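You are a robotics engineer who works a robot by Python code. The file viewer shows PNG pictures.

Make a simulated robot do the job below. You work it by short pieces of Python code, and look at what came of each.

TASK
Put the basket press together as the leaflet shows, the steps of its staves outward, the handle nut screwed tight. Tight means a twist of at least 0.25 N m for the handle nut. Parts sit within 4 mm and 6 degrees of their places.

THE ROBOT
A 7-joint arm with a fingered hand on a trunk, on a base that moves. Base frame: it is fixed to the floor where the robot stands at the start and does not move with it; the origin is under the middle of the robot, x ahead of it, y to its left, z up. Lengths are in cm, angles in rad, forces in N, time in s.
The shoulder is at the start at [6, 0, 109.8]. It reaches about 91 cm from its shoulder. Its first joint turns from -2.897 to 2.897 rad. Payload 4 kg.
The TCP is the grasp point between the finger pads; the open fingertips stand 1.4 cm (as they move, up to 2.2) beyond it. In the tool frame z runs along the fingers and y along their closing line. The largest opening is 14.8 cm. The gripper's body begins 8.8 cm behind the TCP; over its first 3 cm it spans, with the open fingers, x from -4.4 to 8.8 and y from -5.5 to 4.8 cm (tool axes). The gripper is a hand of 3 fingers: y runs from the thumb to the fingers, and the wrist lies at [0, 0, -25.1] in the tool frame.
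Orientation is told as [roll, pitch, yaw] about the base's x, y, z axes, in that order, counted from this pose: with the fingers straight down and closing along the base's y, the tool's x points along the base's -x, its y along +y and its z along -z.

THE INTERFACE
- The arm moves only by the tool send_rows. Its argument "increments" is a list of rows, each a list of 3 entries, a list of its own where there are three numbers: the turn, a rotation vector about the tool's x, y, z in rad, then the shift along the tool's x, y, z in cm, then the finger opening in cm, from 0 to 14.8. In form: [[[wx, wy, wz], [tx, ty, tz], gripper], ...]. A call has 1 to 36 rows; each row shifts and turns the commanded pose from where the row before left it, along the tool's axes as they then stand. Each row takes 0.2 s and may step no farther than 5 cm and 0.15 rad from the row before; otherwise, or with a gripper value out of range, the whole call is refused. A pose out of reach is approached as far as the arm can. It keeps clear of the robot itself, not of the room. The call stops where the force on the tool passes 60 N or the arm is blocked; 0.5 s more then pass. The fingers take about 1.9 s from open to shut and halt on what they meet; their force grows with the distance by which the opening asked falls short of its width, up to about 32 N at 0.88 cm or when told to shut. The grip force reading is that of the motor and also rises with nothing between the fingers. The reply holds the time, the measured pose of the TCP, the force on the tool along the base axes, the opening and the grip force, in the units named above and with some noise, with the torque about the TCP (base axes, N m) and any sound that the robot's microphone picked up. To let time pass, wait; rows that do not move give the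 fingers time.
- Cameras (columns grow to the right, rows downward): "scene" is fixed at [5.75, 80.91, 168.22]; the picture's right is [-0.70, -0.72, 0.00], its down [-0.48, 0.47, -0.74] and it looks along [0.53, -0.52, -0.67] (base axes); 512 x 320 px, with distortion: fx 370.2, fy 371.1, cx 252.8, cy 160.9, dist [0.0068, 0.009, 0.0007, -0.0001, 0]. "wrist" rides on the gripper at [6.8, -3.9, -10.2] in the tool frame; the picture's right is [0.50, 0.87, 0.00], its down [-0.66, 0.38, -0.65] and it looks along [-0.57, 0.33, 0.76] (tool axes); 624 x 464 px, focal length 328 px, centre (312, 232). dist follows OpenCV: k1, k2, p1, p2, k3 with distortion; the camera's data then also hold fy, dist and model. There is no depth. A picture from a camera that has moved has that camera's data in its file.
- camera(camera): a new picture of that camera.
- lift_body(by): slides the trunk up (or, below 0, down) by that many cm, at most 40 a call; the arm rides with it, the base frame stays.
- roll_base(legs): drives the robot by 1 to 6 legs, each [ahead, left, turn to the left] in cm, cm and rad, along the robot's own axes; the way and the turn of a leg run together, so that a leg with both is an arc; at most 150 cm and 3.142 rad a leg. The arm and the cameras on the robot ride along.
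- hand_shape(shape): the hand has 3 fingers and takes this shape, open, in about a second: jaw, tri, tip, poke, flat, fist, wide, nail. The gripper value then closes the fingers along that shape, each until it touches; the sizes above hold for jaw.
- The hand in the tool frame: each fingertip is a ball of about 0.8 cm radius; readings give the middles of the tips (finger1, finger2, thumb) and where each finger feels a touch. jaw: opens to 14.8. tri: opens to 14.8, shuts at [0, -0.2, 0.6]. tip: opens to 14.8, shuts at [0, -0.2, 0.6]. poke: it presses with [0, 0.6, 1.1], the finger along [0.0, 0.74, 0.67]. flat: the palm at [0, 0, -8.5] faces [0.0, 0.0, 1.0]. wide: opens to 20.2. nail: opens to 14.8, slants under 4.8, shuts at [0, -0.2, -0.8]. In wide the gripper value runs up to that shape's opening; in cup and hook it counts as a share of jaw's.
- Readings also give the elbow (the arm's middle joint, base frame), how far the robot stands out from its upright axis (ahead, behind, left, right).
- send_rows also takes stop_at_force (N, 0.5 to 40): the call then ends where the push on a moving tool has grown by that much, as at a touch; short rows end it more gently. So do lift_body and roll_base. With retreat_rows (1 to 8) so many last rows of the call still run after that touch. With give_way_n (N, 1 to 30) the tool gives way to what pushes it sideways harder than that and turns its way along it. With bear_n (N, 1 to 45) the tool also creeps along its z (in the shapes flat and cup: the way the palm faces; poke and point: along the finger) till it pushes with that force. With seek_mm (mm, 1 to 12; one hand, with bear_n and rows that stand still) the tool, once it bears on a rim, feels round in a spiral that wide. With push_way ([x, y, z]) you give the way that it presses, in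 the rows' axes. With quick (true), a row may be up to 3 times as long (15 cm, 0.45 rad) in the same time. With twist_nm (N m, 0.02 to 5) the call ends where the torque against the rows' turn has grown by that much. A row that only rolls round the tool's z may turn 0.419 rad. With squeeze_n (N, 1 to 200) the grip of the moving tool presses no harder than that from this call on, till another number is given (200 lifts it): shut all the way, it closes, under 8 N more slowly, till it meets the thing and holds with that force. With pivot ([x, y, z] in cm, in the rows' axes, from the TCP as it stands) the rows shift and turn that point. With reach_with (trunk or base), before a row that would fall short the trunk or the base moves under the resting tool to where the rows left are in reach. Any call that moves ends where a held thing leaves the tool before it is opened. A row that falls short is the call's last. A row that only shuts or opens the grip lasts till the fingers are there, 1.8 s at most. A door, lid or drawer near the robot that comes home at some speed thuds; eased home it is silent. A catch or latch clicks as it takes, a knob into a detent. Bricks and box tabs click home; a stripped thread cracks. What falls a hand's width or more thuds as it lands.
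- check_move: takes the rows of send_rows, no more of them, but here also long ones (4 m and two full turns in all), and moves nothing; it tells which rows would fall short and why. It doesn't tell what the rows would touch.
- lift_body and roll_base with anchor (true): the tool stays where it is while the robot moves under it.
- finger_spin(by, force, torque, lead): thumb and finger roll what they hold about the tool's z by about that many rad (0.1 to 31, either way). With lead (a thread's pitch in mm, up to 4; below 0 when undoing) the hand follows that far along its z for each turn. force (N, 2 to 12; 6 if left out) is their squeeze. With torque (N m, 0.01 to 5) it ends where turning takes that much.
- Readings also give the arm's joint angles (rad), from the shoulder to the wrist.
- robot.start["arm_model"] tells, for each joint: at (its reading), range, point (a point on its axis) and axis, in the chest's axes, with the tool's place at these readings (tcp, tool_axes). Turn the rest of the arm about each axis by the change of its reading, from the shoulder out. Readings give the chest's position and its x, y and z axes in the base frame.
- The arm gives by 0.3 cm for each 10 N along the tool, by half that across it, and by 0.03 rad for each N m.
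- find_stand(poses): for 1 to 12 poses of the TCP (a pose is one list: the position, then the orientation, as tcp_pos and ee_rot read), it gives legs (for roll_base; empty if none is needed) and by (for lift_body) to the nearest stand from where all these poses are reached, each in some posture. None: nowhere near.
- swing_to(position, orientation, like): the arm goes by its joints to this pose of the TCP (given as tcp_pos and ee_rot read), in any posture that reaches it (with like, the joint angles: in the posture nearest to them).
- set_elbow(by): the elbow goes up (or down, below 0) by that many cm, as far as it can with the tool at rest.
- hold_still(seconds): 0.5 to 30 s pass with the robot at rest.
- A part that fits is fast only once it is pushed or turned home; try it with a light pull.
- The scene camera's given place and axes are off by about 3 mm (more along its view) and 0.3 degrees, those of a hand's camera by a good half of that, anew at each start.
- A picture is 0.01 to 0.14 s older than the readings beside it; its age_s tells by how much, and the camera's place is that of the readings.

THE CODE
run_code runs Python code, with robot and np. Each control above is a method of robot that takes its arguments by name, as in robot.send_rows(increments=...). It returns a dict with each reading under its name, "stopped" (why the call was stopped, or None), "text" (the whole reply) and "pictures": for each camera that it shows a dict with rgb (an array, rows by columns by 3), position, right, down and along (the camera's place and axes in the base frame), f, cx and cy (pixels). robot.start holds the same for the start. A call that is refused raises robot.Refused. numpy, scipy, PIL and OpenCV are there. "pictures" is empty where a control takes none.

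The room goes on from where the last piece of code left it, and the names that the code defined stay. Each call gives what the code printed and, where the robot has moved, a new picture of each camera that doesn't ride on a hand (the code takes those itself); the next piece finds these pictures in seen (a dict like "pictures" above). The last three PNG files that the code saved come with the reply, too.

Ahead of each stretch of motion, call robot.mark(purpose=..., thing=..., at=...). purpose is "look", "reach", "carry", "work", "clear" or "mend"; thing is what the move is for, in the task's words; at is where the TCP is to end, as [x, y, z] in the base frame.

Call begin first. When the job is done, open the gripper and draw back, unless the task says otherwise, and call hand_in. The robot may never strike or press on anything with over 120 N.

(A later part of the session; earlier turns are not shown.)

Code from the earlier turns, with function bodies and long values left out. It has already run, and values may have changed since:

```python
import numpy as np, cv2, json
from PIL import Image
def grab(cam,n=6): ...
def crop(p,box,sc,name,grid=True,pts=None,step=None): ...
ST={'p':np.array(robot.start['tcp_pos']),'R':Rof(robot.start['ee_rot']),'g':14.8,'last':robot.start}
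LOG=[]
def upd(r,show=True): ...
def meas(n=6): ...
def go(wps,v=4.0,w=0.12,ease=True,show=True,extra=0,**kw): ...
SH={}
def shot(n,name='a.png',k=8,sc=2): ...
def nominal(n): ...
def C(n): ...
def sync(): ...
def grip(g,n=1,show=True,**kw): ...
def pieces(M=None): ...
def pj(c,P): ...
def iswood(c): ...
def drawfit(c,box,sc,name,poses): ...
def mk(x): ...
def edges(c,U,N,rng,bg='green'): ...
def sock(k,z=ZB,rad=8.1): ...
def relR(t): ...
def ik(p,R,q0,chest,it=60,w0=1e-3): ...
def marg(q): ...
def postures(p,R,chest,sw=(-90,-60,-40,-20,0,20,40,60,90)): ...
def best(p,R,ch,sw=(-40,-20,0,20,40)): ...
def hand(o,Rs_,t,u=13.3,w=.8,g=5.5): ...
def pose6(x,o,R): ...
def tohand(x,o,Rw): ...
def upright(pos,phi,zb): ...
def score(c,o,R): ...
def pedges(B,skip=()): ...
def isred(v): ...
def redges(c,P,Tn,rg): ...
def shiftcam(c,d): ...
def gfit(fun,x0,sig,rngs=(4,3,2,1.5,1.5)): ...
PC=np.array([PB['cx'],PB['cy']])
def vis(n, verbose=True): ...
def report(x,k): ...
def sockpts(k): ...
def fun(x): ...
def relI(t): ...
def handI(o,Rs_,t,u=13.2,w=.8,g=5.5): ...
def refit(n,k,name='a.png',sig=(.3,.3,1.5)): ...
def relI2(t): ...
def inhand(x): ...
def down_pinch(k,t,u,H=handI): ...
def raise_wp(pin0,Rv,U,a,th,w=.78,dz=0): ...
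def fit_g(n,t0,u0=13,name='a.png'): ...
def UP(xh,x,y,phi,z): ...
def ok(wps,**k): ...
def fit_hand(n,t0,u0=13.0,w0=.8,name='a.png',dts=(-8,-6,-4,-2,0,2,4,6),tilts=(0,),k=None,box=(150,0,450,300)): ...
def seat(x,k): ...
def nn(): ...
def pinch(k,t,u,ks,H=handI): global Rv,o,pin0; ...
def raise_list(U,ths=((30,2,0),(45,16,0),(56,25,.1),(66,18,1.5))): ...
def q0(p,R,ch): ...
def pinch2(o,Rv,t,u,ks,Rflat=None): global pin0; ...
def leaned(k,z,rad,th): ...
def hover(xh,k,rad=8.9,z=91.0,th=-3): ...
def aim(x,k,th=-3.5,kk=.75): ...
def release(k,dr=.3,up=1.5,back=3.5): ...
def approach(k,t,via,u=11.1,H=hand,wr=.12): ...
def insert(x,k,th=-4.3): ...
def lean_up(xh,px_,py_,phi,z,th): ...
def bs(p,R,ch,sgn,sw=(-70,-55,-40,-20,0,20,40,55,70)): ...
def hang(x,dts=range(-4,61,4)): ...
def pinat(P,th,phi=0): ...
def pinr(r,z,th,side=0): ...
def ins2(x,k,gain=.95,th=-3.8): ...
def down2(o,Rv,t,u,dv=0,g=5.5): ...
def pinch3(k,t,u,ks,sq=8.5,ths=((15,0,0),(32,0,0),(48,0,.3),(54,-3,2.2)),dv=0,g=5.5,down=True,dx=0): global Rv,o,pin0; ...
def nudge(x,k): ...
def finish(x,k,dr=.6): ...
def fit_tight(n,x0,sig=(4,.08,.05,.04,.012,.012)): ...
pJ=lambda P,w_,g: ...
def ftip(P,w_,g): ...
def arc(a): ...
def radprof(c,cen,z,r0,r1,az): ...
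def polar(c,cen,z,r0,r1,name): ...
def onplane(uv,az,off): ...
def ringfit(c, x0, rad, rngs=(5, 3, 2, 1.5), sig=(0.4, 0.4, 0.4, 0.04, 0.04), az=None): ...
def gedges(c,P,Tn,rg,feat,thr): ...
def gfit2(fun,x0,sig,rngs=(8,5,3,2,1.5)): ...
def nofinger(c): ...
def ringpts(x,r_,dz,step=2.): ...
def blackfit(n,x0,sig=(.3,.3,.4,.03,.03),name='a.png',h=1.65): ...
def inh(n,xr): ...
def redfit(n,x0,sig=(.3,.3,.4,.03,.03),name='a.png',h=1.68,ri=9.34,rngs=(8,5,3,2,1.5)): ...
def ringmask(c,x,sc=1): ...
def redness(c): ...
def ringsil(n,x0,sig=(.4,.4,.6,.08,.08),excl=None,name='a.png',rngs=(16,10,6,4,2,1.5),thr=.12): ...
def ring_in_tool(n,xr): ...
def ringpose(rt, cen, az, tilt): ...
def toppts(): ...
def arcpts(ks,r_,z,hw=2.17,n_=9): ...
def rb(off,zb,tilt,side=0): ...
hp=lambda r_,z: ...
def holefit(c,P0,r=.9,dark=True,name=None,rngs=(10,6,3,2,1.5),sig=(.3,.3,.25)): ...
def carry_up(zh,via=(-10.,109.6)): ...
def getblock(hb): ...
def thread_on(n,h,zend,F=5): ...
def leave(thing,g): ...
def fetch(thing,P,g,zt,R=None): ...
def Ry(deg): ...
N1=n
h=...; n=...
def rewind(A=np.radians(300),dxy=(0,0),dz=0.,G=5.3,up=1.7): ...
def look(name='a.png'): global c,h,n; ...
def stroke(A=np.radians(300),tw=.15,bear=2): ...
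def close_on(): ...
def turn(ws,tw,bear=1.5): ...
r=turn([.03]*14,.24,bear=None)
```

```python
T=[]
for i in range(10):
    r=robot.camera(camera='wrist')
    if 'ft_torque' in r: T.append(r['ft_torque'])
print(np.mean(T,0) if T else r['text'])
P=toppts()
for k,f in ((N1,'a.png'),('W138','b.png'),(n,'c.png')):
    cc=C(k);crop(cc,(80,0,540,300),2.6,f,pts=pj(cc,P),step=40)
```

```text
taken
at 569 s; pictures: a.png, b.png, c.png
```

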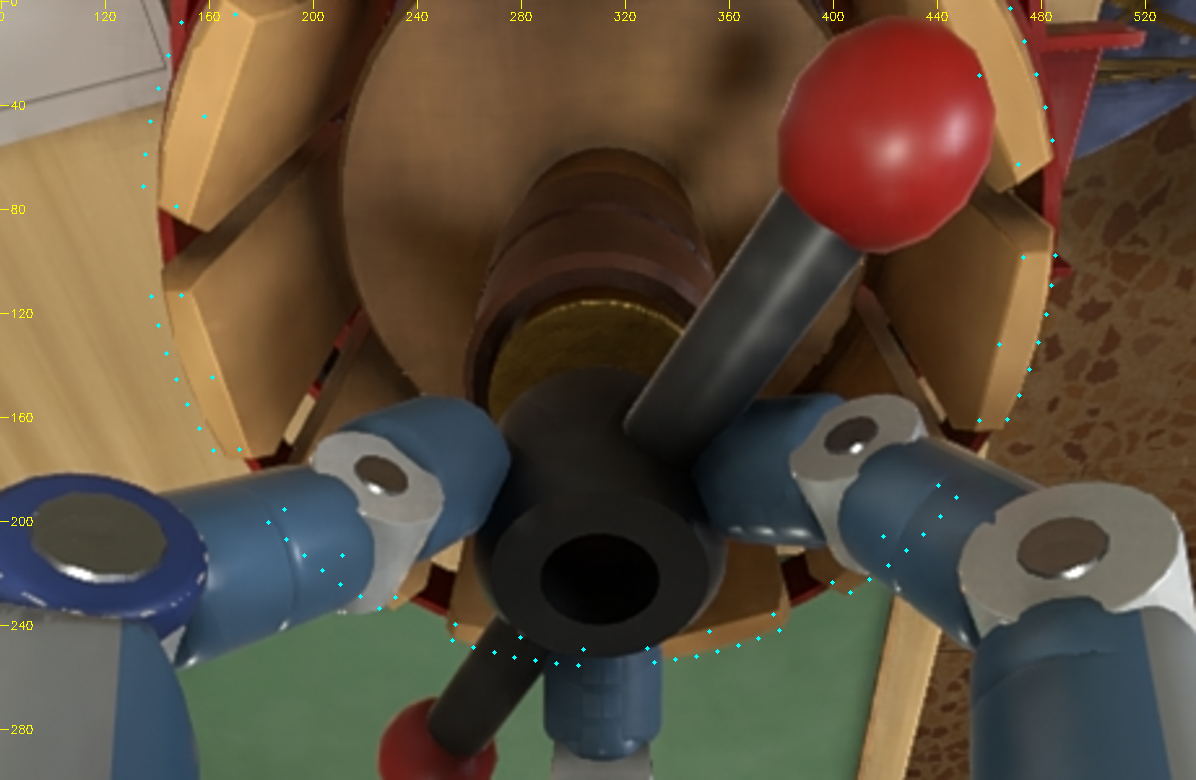

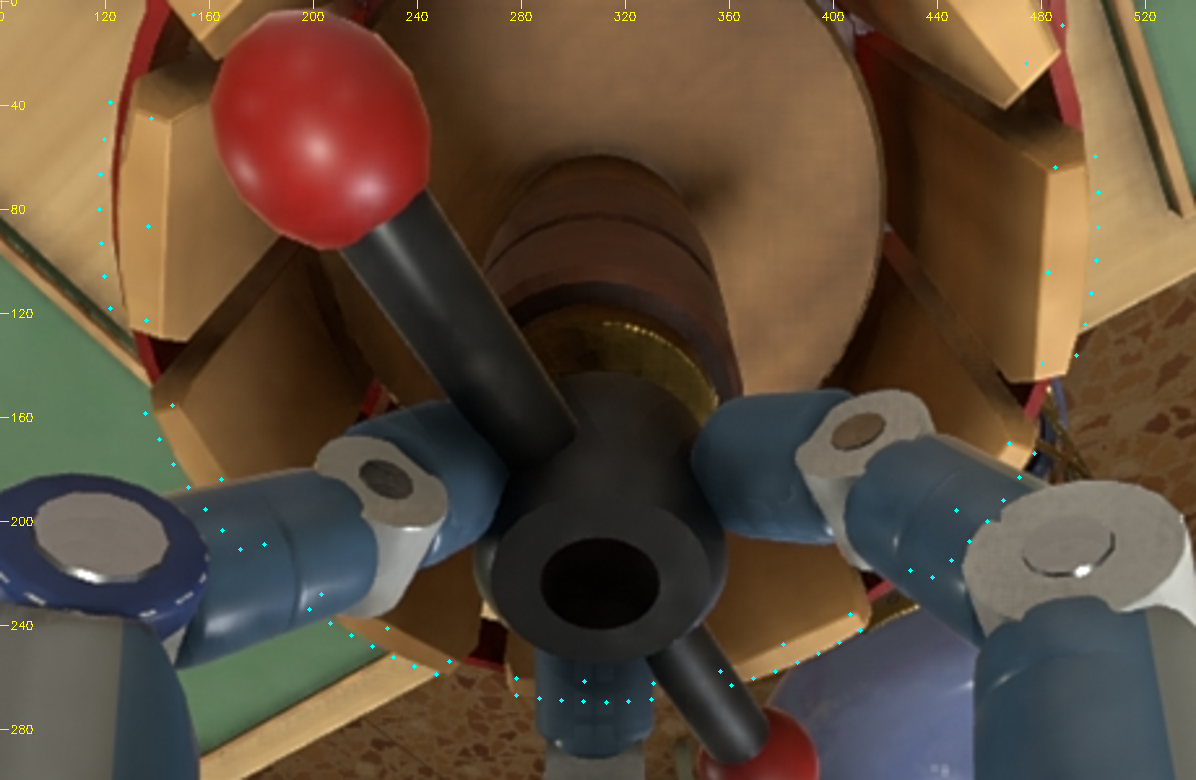

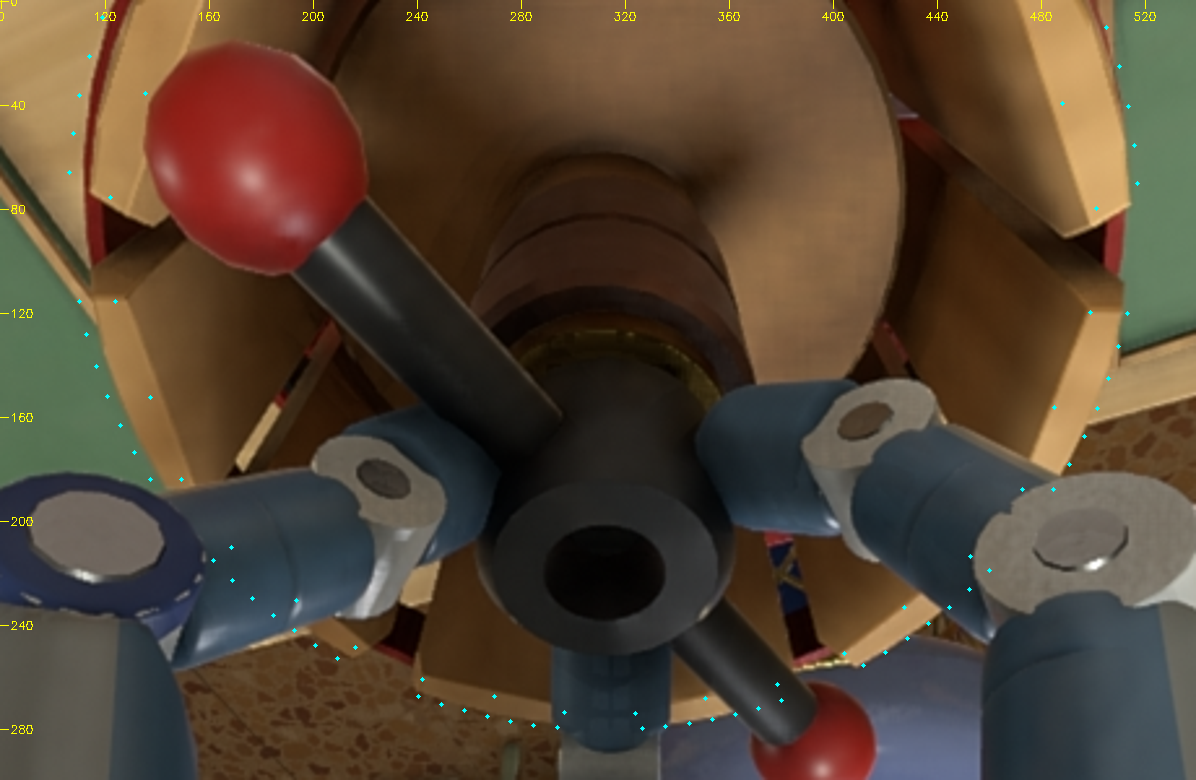

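```python
robot.mark(purpose='clear',thing='handle nut',at=[63,7.5,121])
r=grip(5.8);sync();p=ST['p'].copy()
w=[(p+[0,0,3.2],None,None),(np.array([66.5,7.55,115.5]),None,8.),(np.array([63,7.5,121]),None,10.)]
if ok(w,v=2.2): r=go(w,v=2.2,extra=2)
n=nn();shot(n,'a.png',k=8)
s=grab('scene',16);SH['Se']=s;crop(s,(225,70,335,195),9,'b.png')
```

```text
time_s: 571.0 | tcp_pos: [67.53, 7.72, 106.89] | ee_rot: [-0.006, -0.002, 2.282] | contact_force: [-0.5, 0.2, -0.4] | mean force: [-0.69, 0.15, 0.23] | ft_torque: [0.03, 0.02, 0.0] | gripper_width: 5.87 | grip_force: 0.0 | fingertips: [[3.15, 1.88, 0.6], [-3.12, 1.91, 0.6], [0.0, -3.66, 0.63]] | joint angles: [-0.424, 0.197, -0.328, 1.822, 0.075, 1.131, 2.498] | joints allow a turn about the tool's z of: [0.524, -5.585] | chest position: [21.08, 2.09, 110.02]
time_s: 573.2 | tcp_pos: [62.88, 7.42, 121.02] | ee_rot: [-0.006, -0.002, 2.284] | contact_force: [-0.4, -0.4, 0.1] | mean force: [-0.08, 0.03, 0.36] | ft_torque: [0.04, 0.01, -0.01] | gripper_width: 9.72 | grip_force: 0.0 | fingertips: [[5.05, 2.95, 0.58], [-5.01, 2.84, 0.68], [-0.03, -5.68, 0.58]] | joint angles: [-0.452, -0.002, -0.305, 1.609, 0.003, 1.531, 2.576] | joints allow a turn about the tool's z of: [0.349, -5.585] | chest position: [21.09, 2.1, 110.02]
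at 573 s; pictures: scene, a.png, b.png
```

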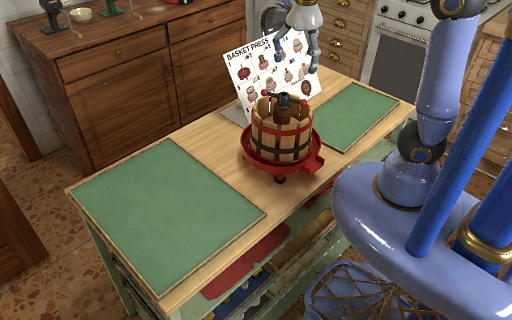

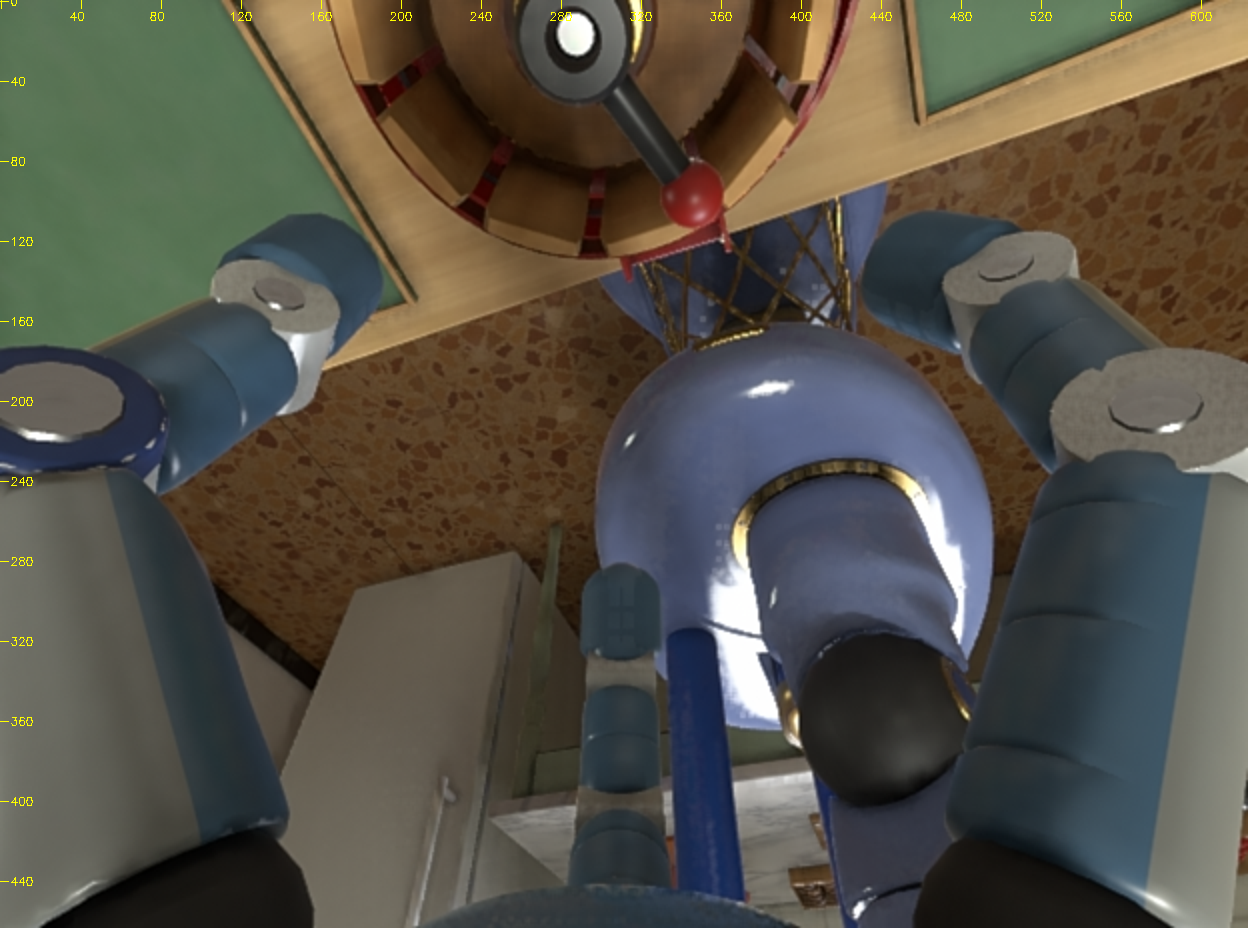

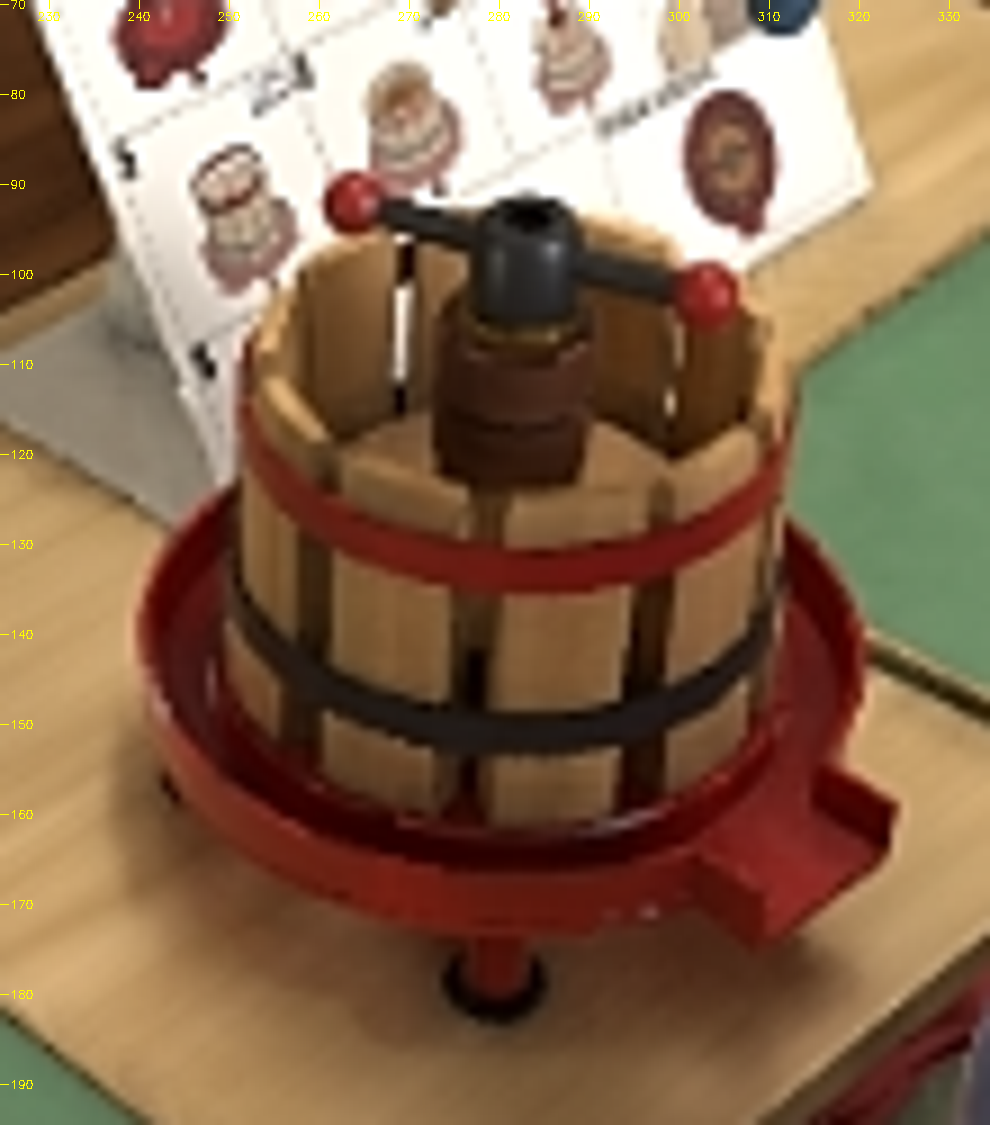

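```python
cs=C('Se')
a=np.radians(np.arange(40,221,9));e=np.c_[np.cos(a),np.sin(a)]
pts=np.vstack([np.c_[np.array(PC[:2])+r_*e,np.full(len(a),z)] for r_,z in ((10.12,92.45),(10.12,94.1),(9.66,99.2),(9.66,100.85))])
crop(cs,(235,80,325,175),11,'a.png',pts=pj(cs,pts))
s0=robot.start['pictures']['scene']['rgb']
Image.fromarray(np.vstack([s0,SH['Se']['rgb']])).resize((1024,1280),Image.BICUBIC).save('b.png')
c=C(n);crop(c,(150,0,450,150),4,'c.png',pts=pj(c,toppts()))
print([(l.get('time_s'),[t for t in l['text'].split('\n') if 'sound' in t or 'heard' in t or 'crack' in t or 'thud' in t]) for l in LOG if any(k in l['text'] for k in('sound','heard','crack','thud'))])
```

```text
[]
at 573 s; pictures: a.png, b.png, c.png
```

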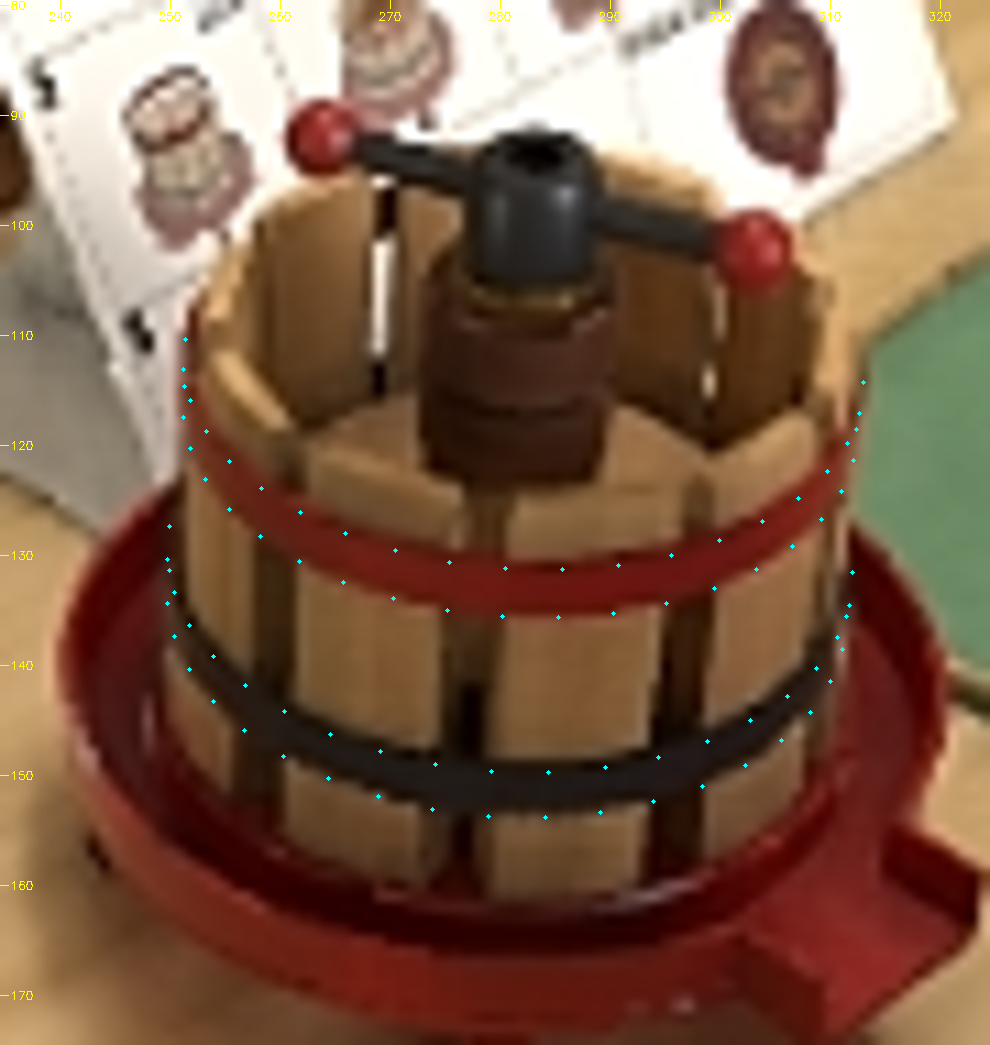

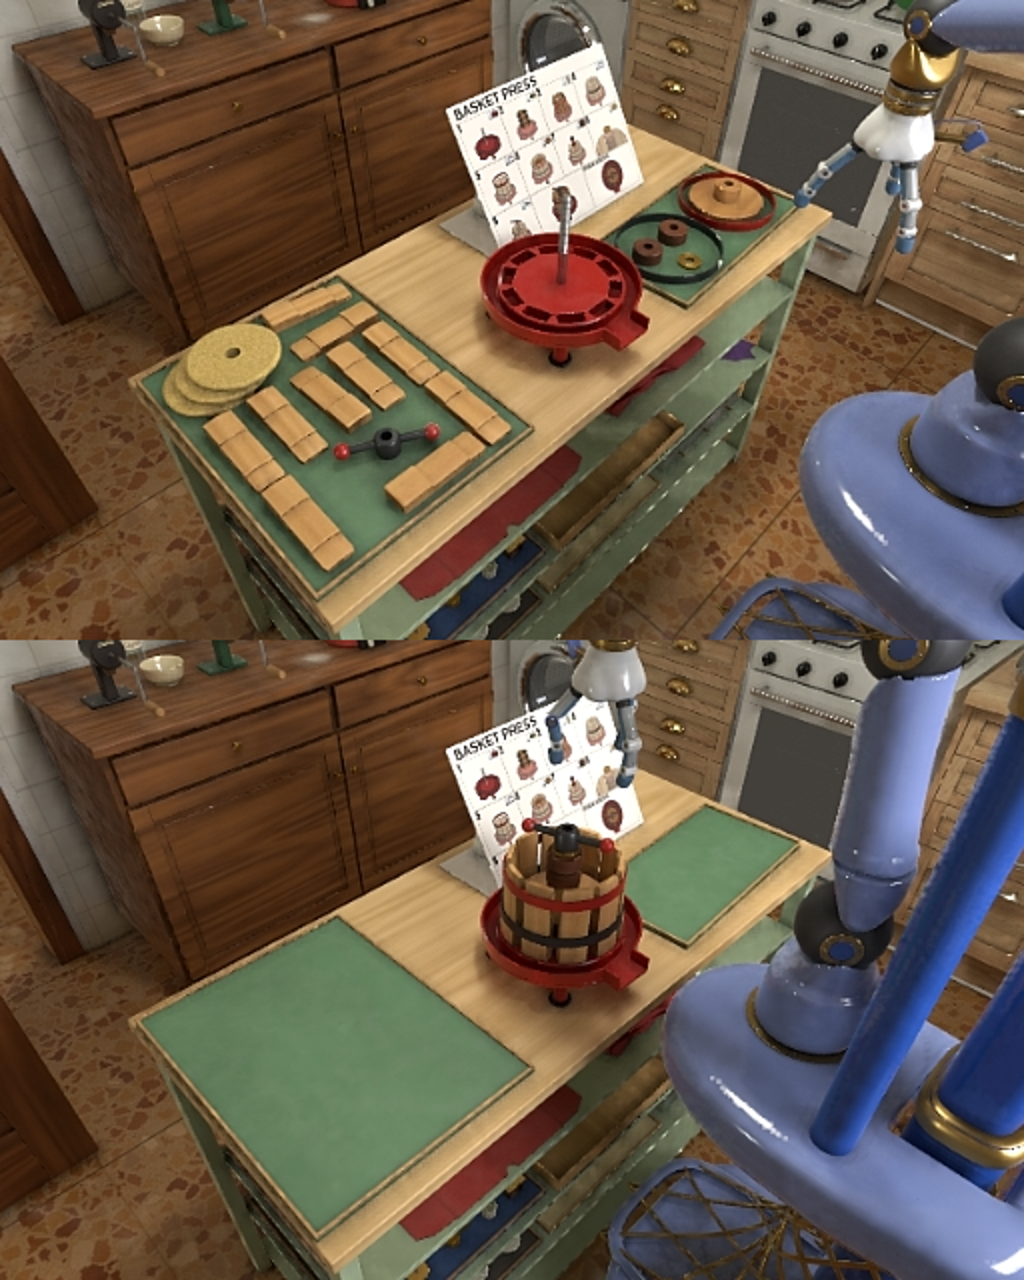

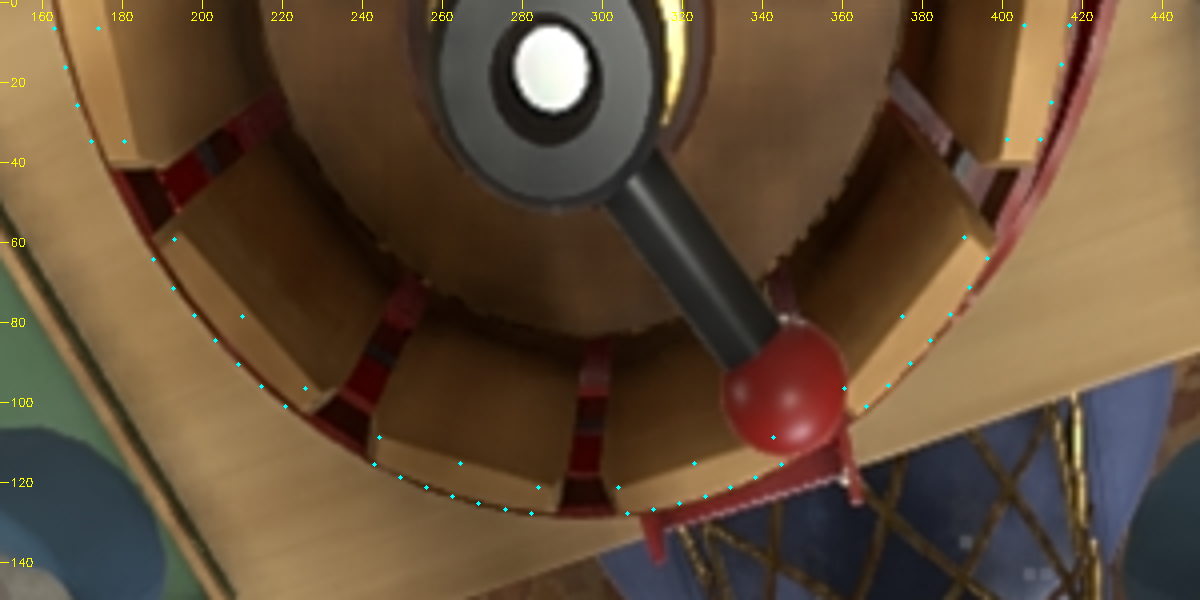

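Request:
hand_in()

```text
Handed in.
```

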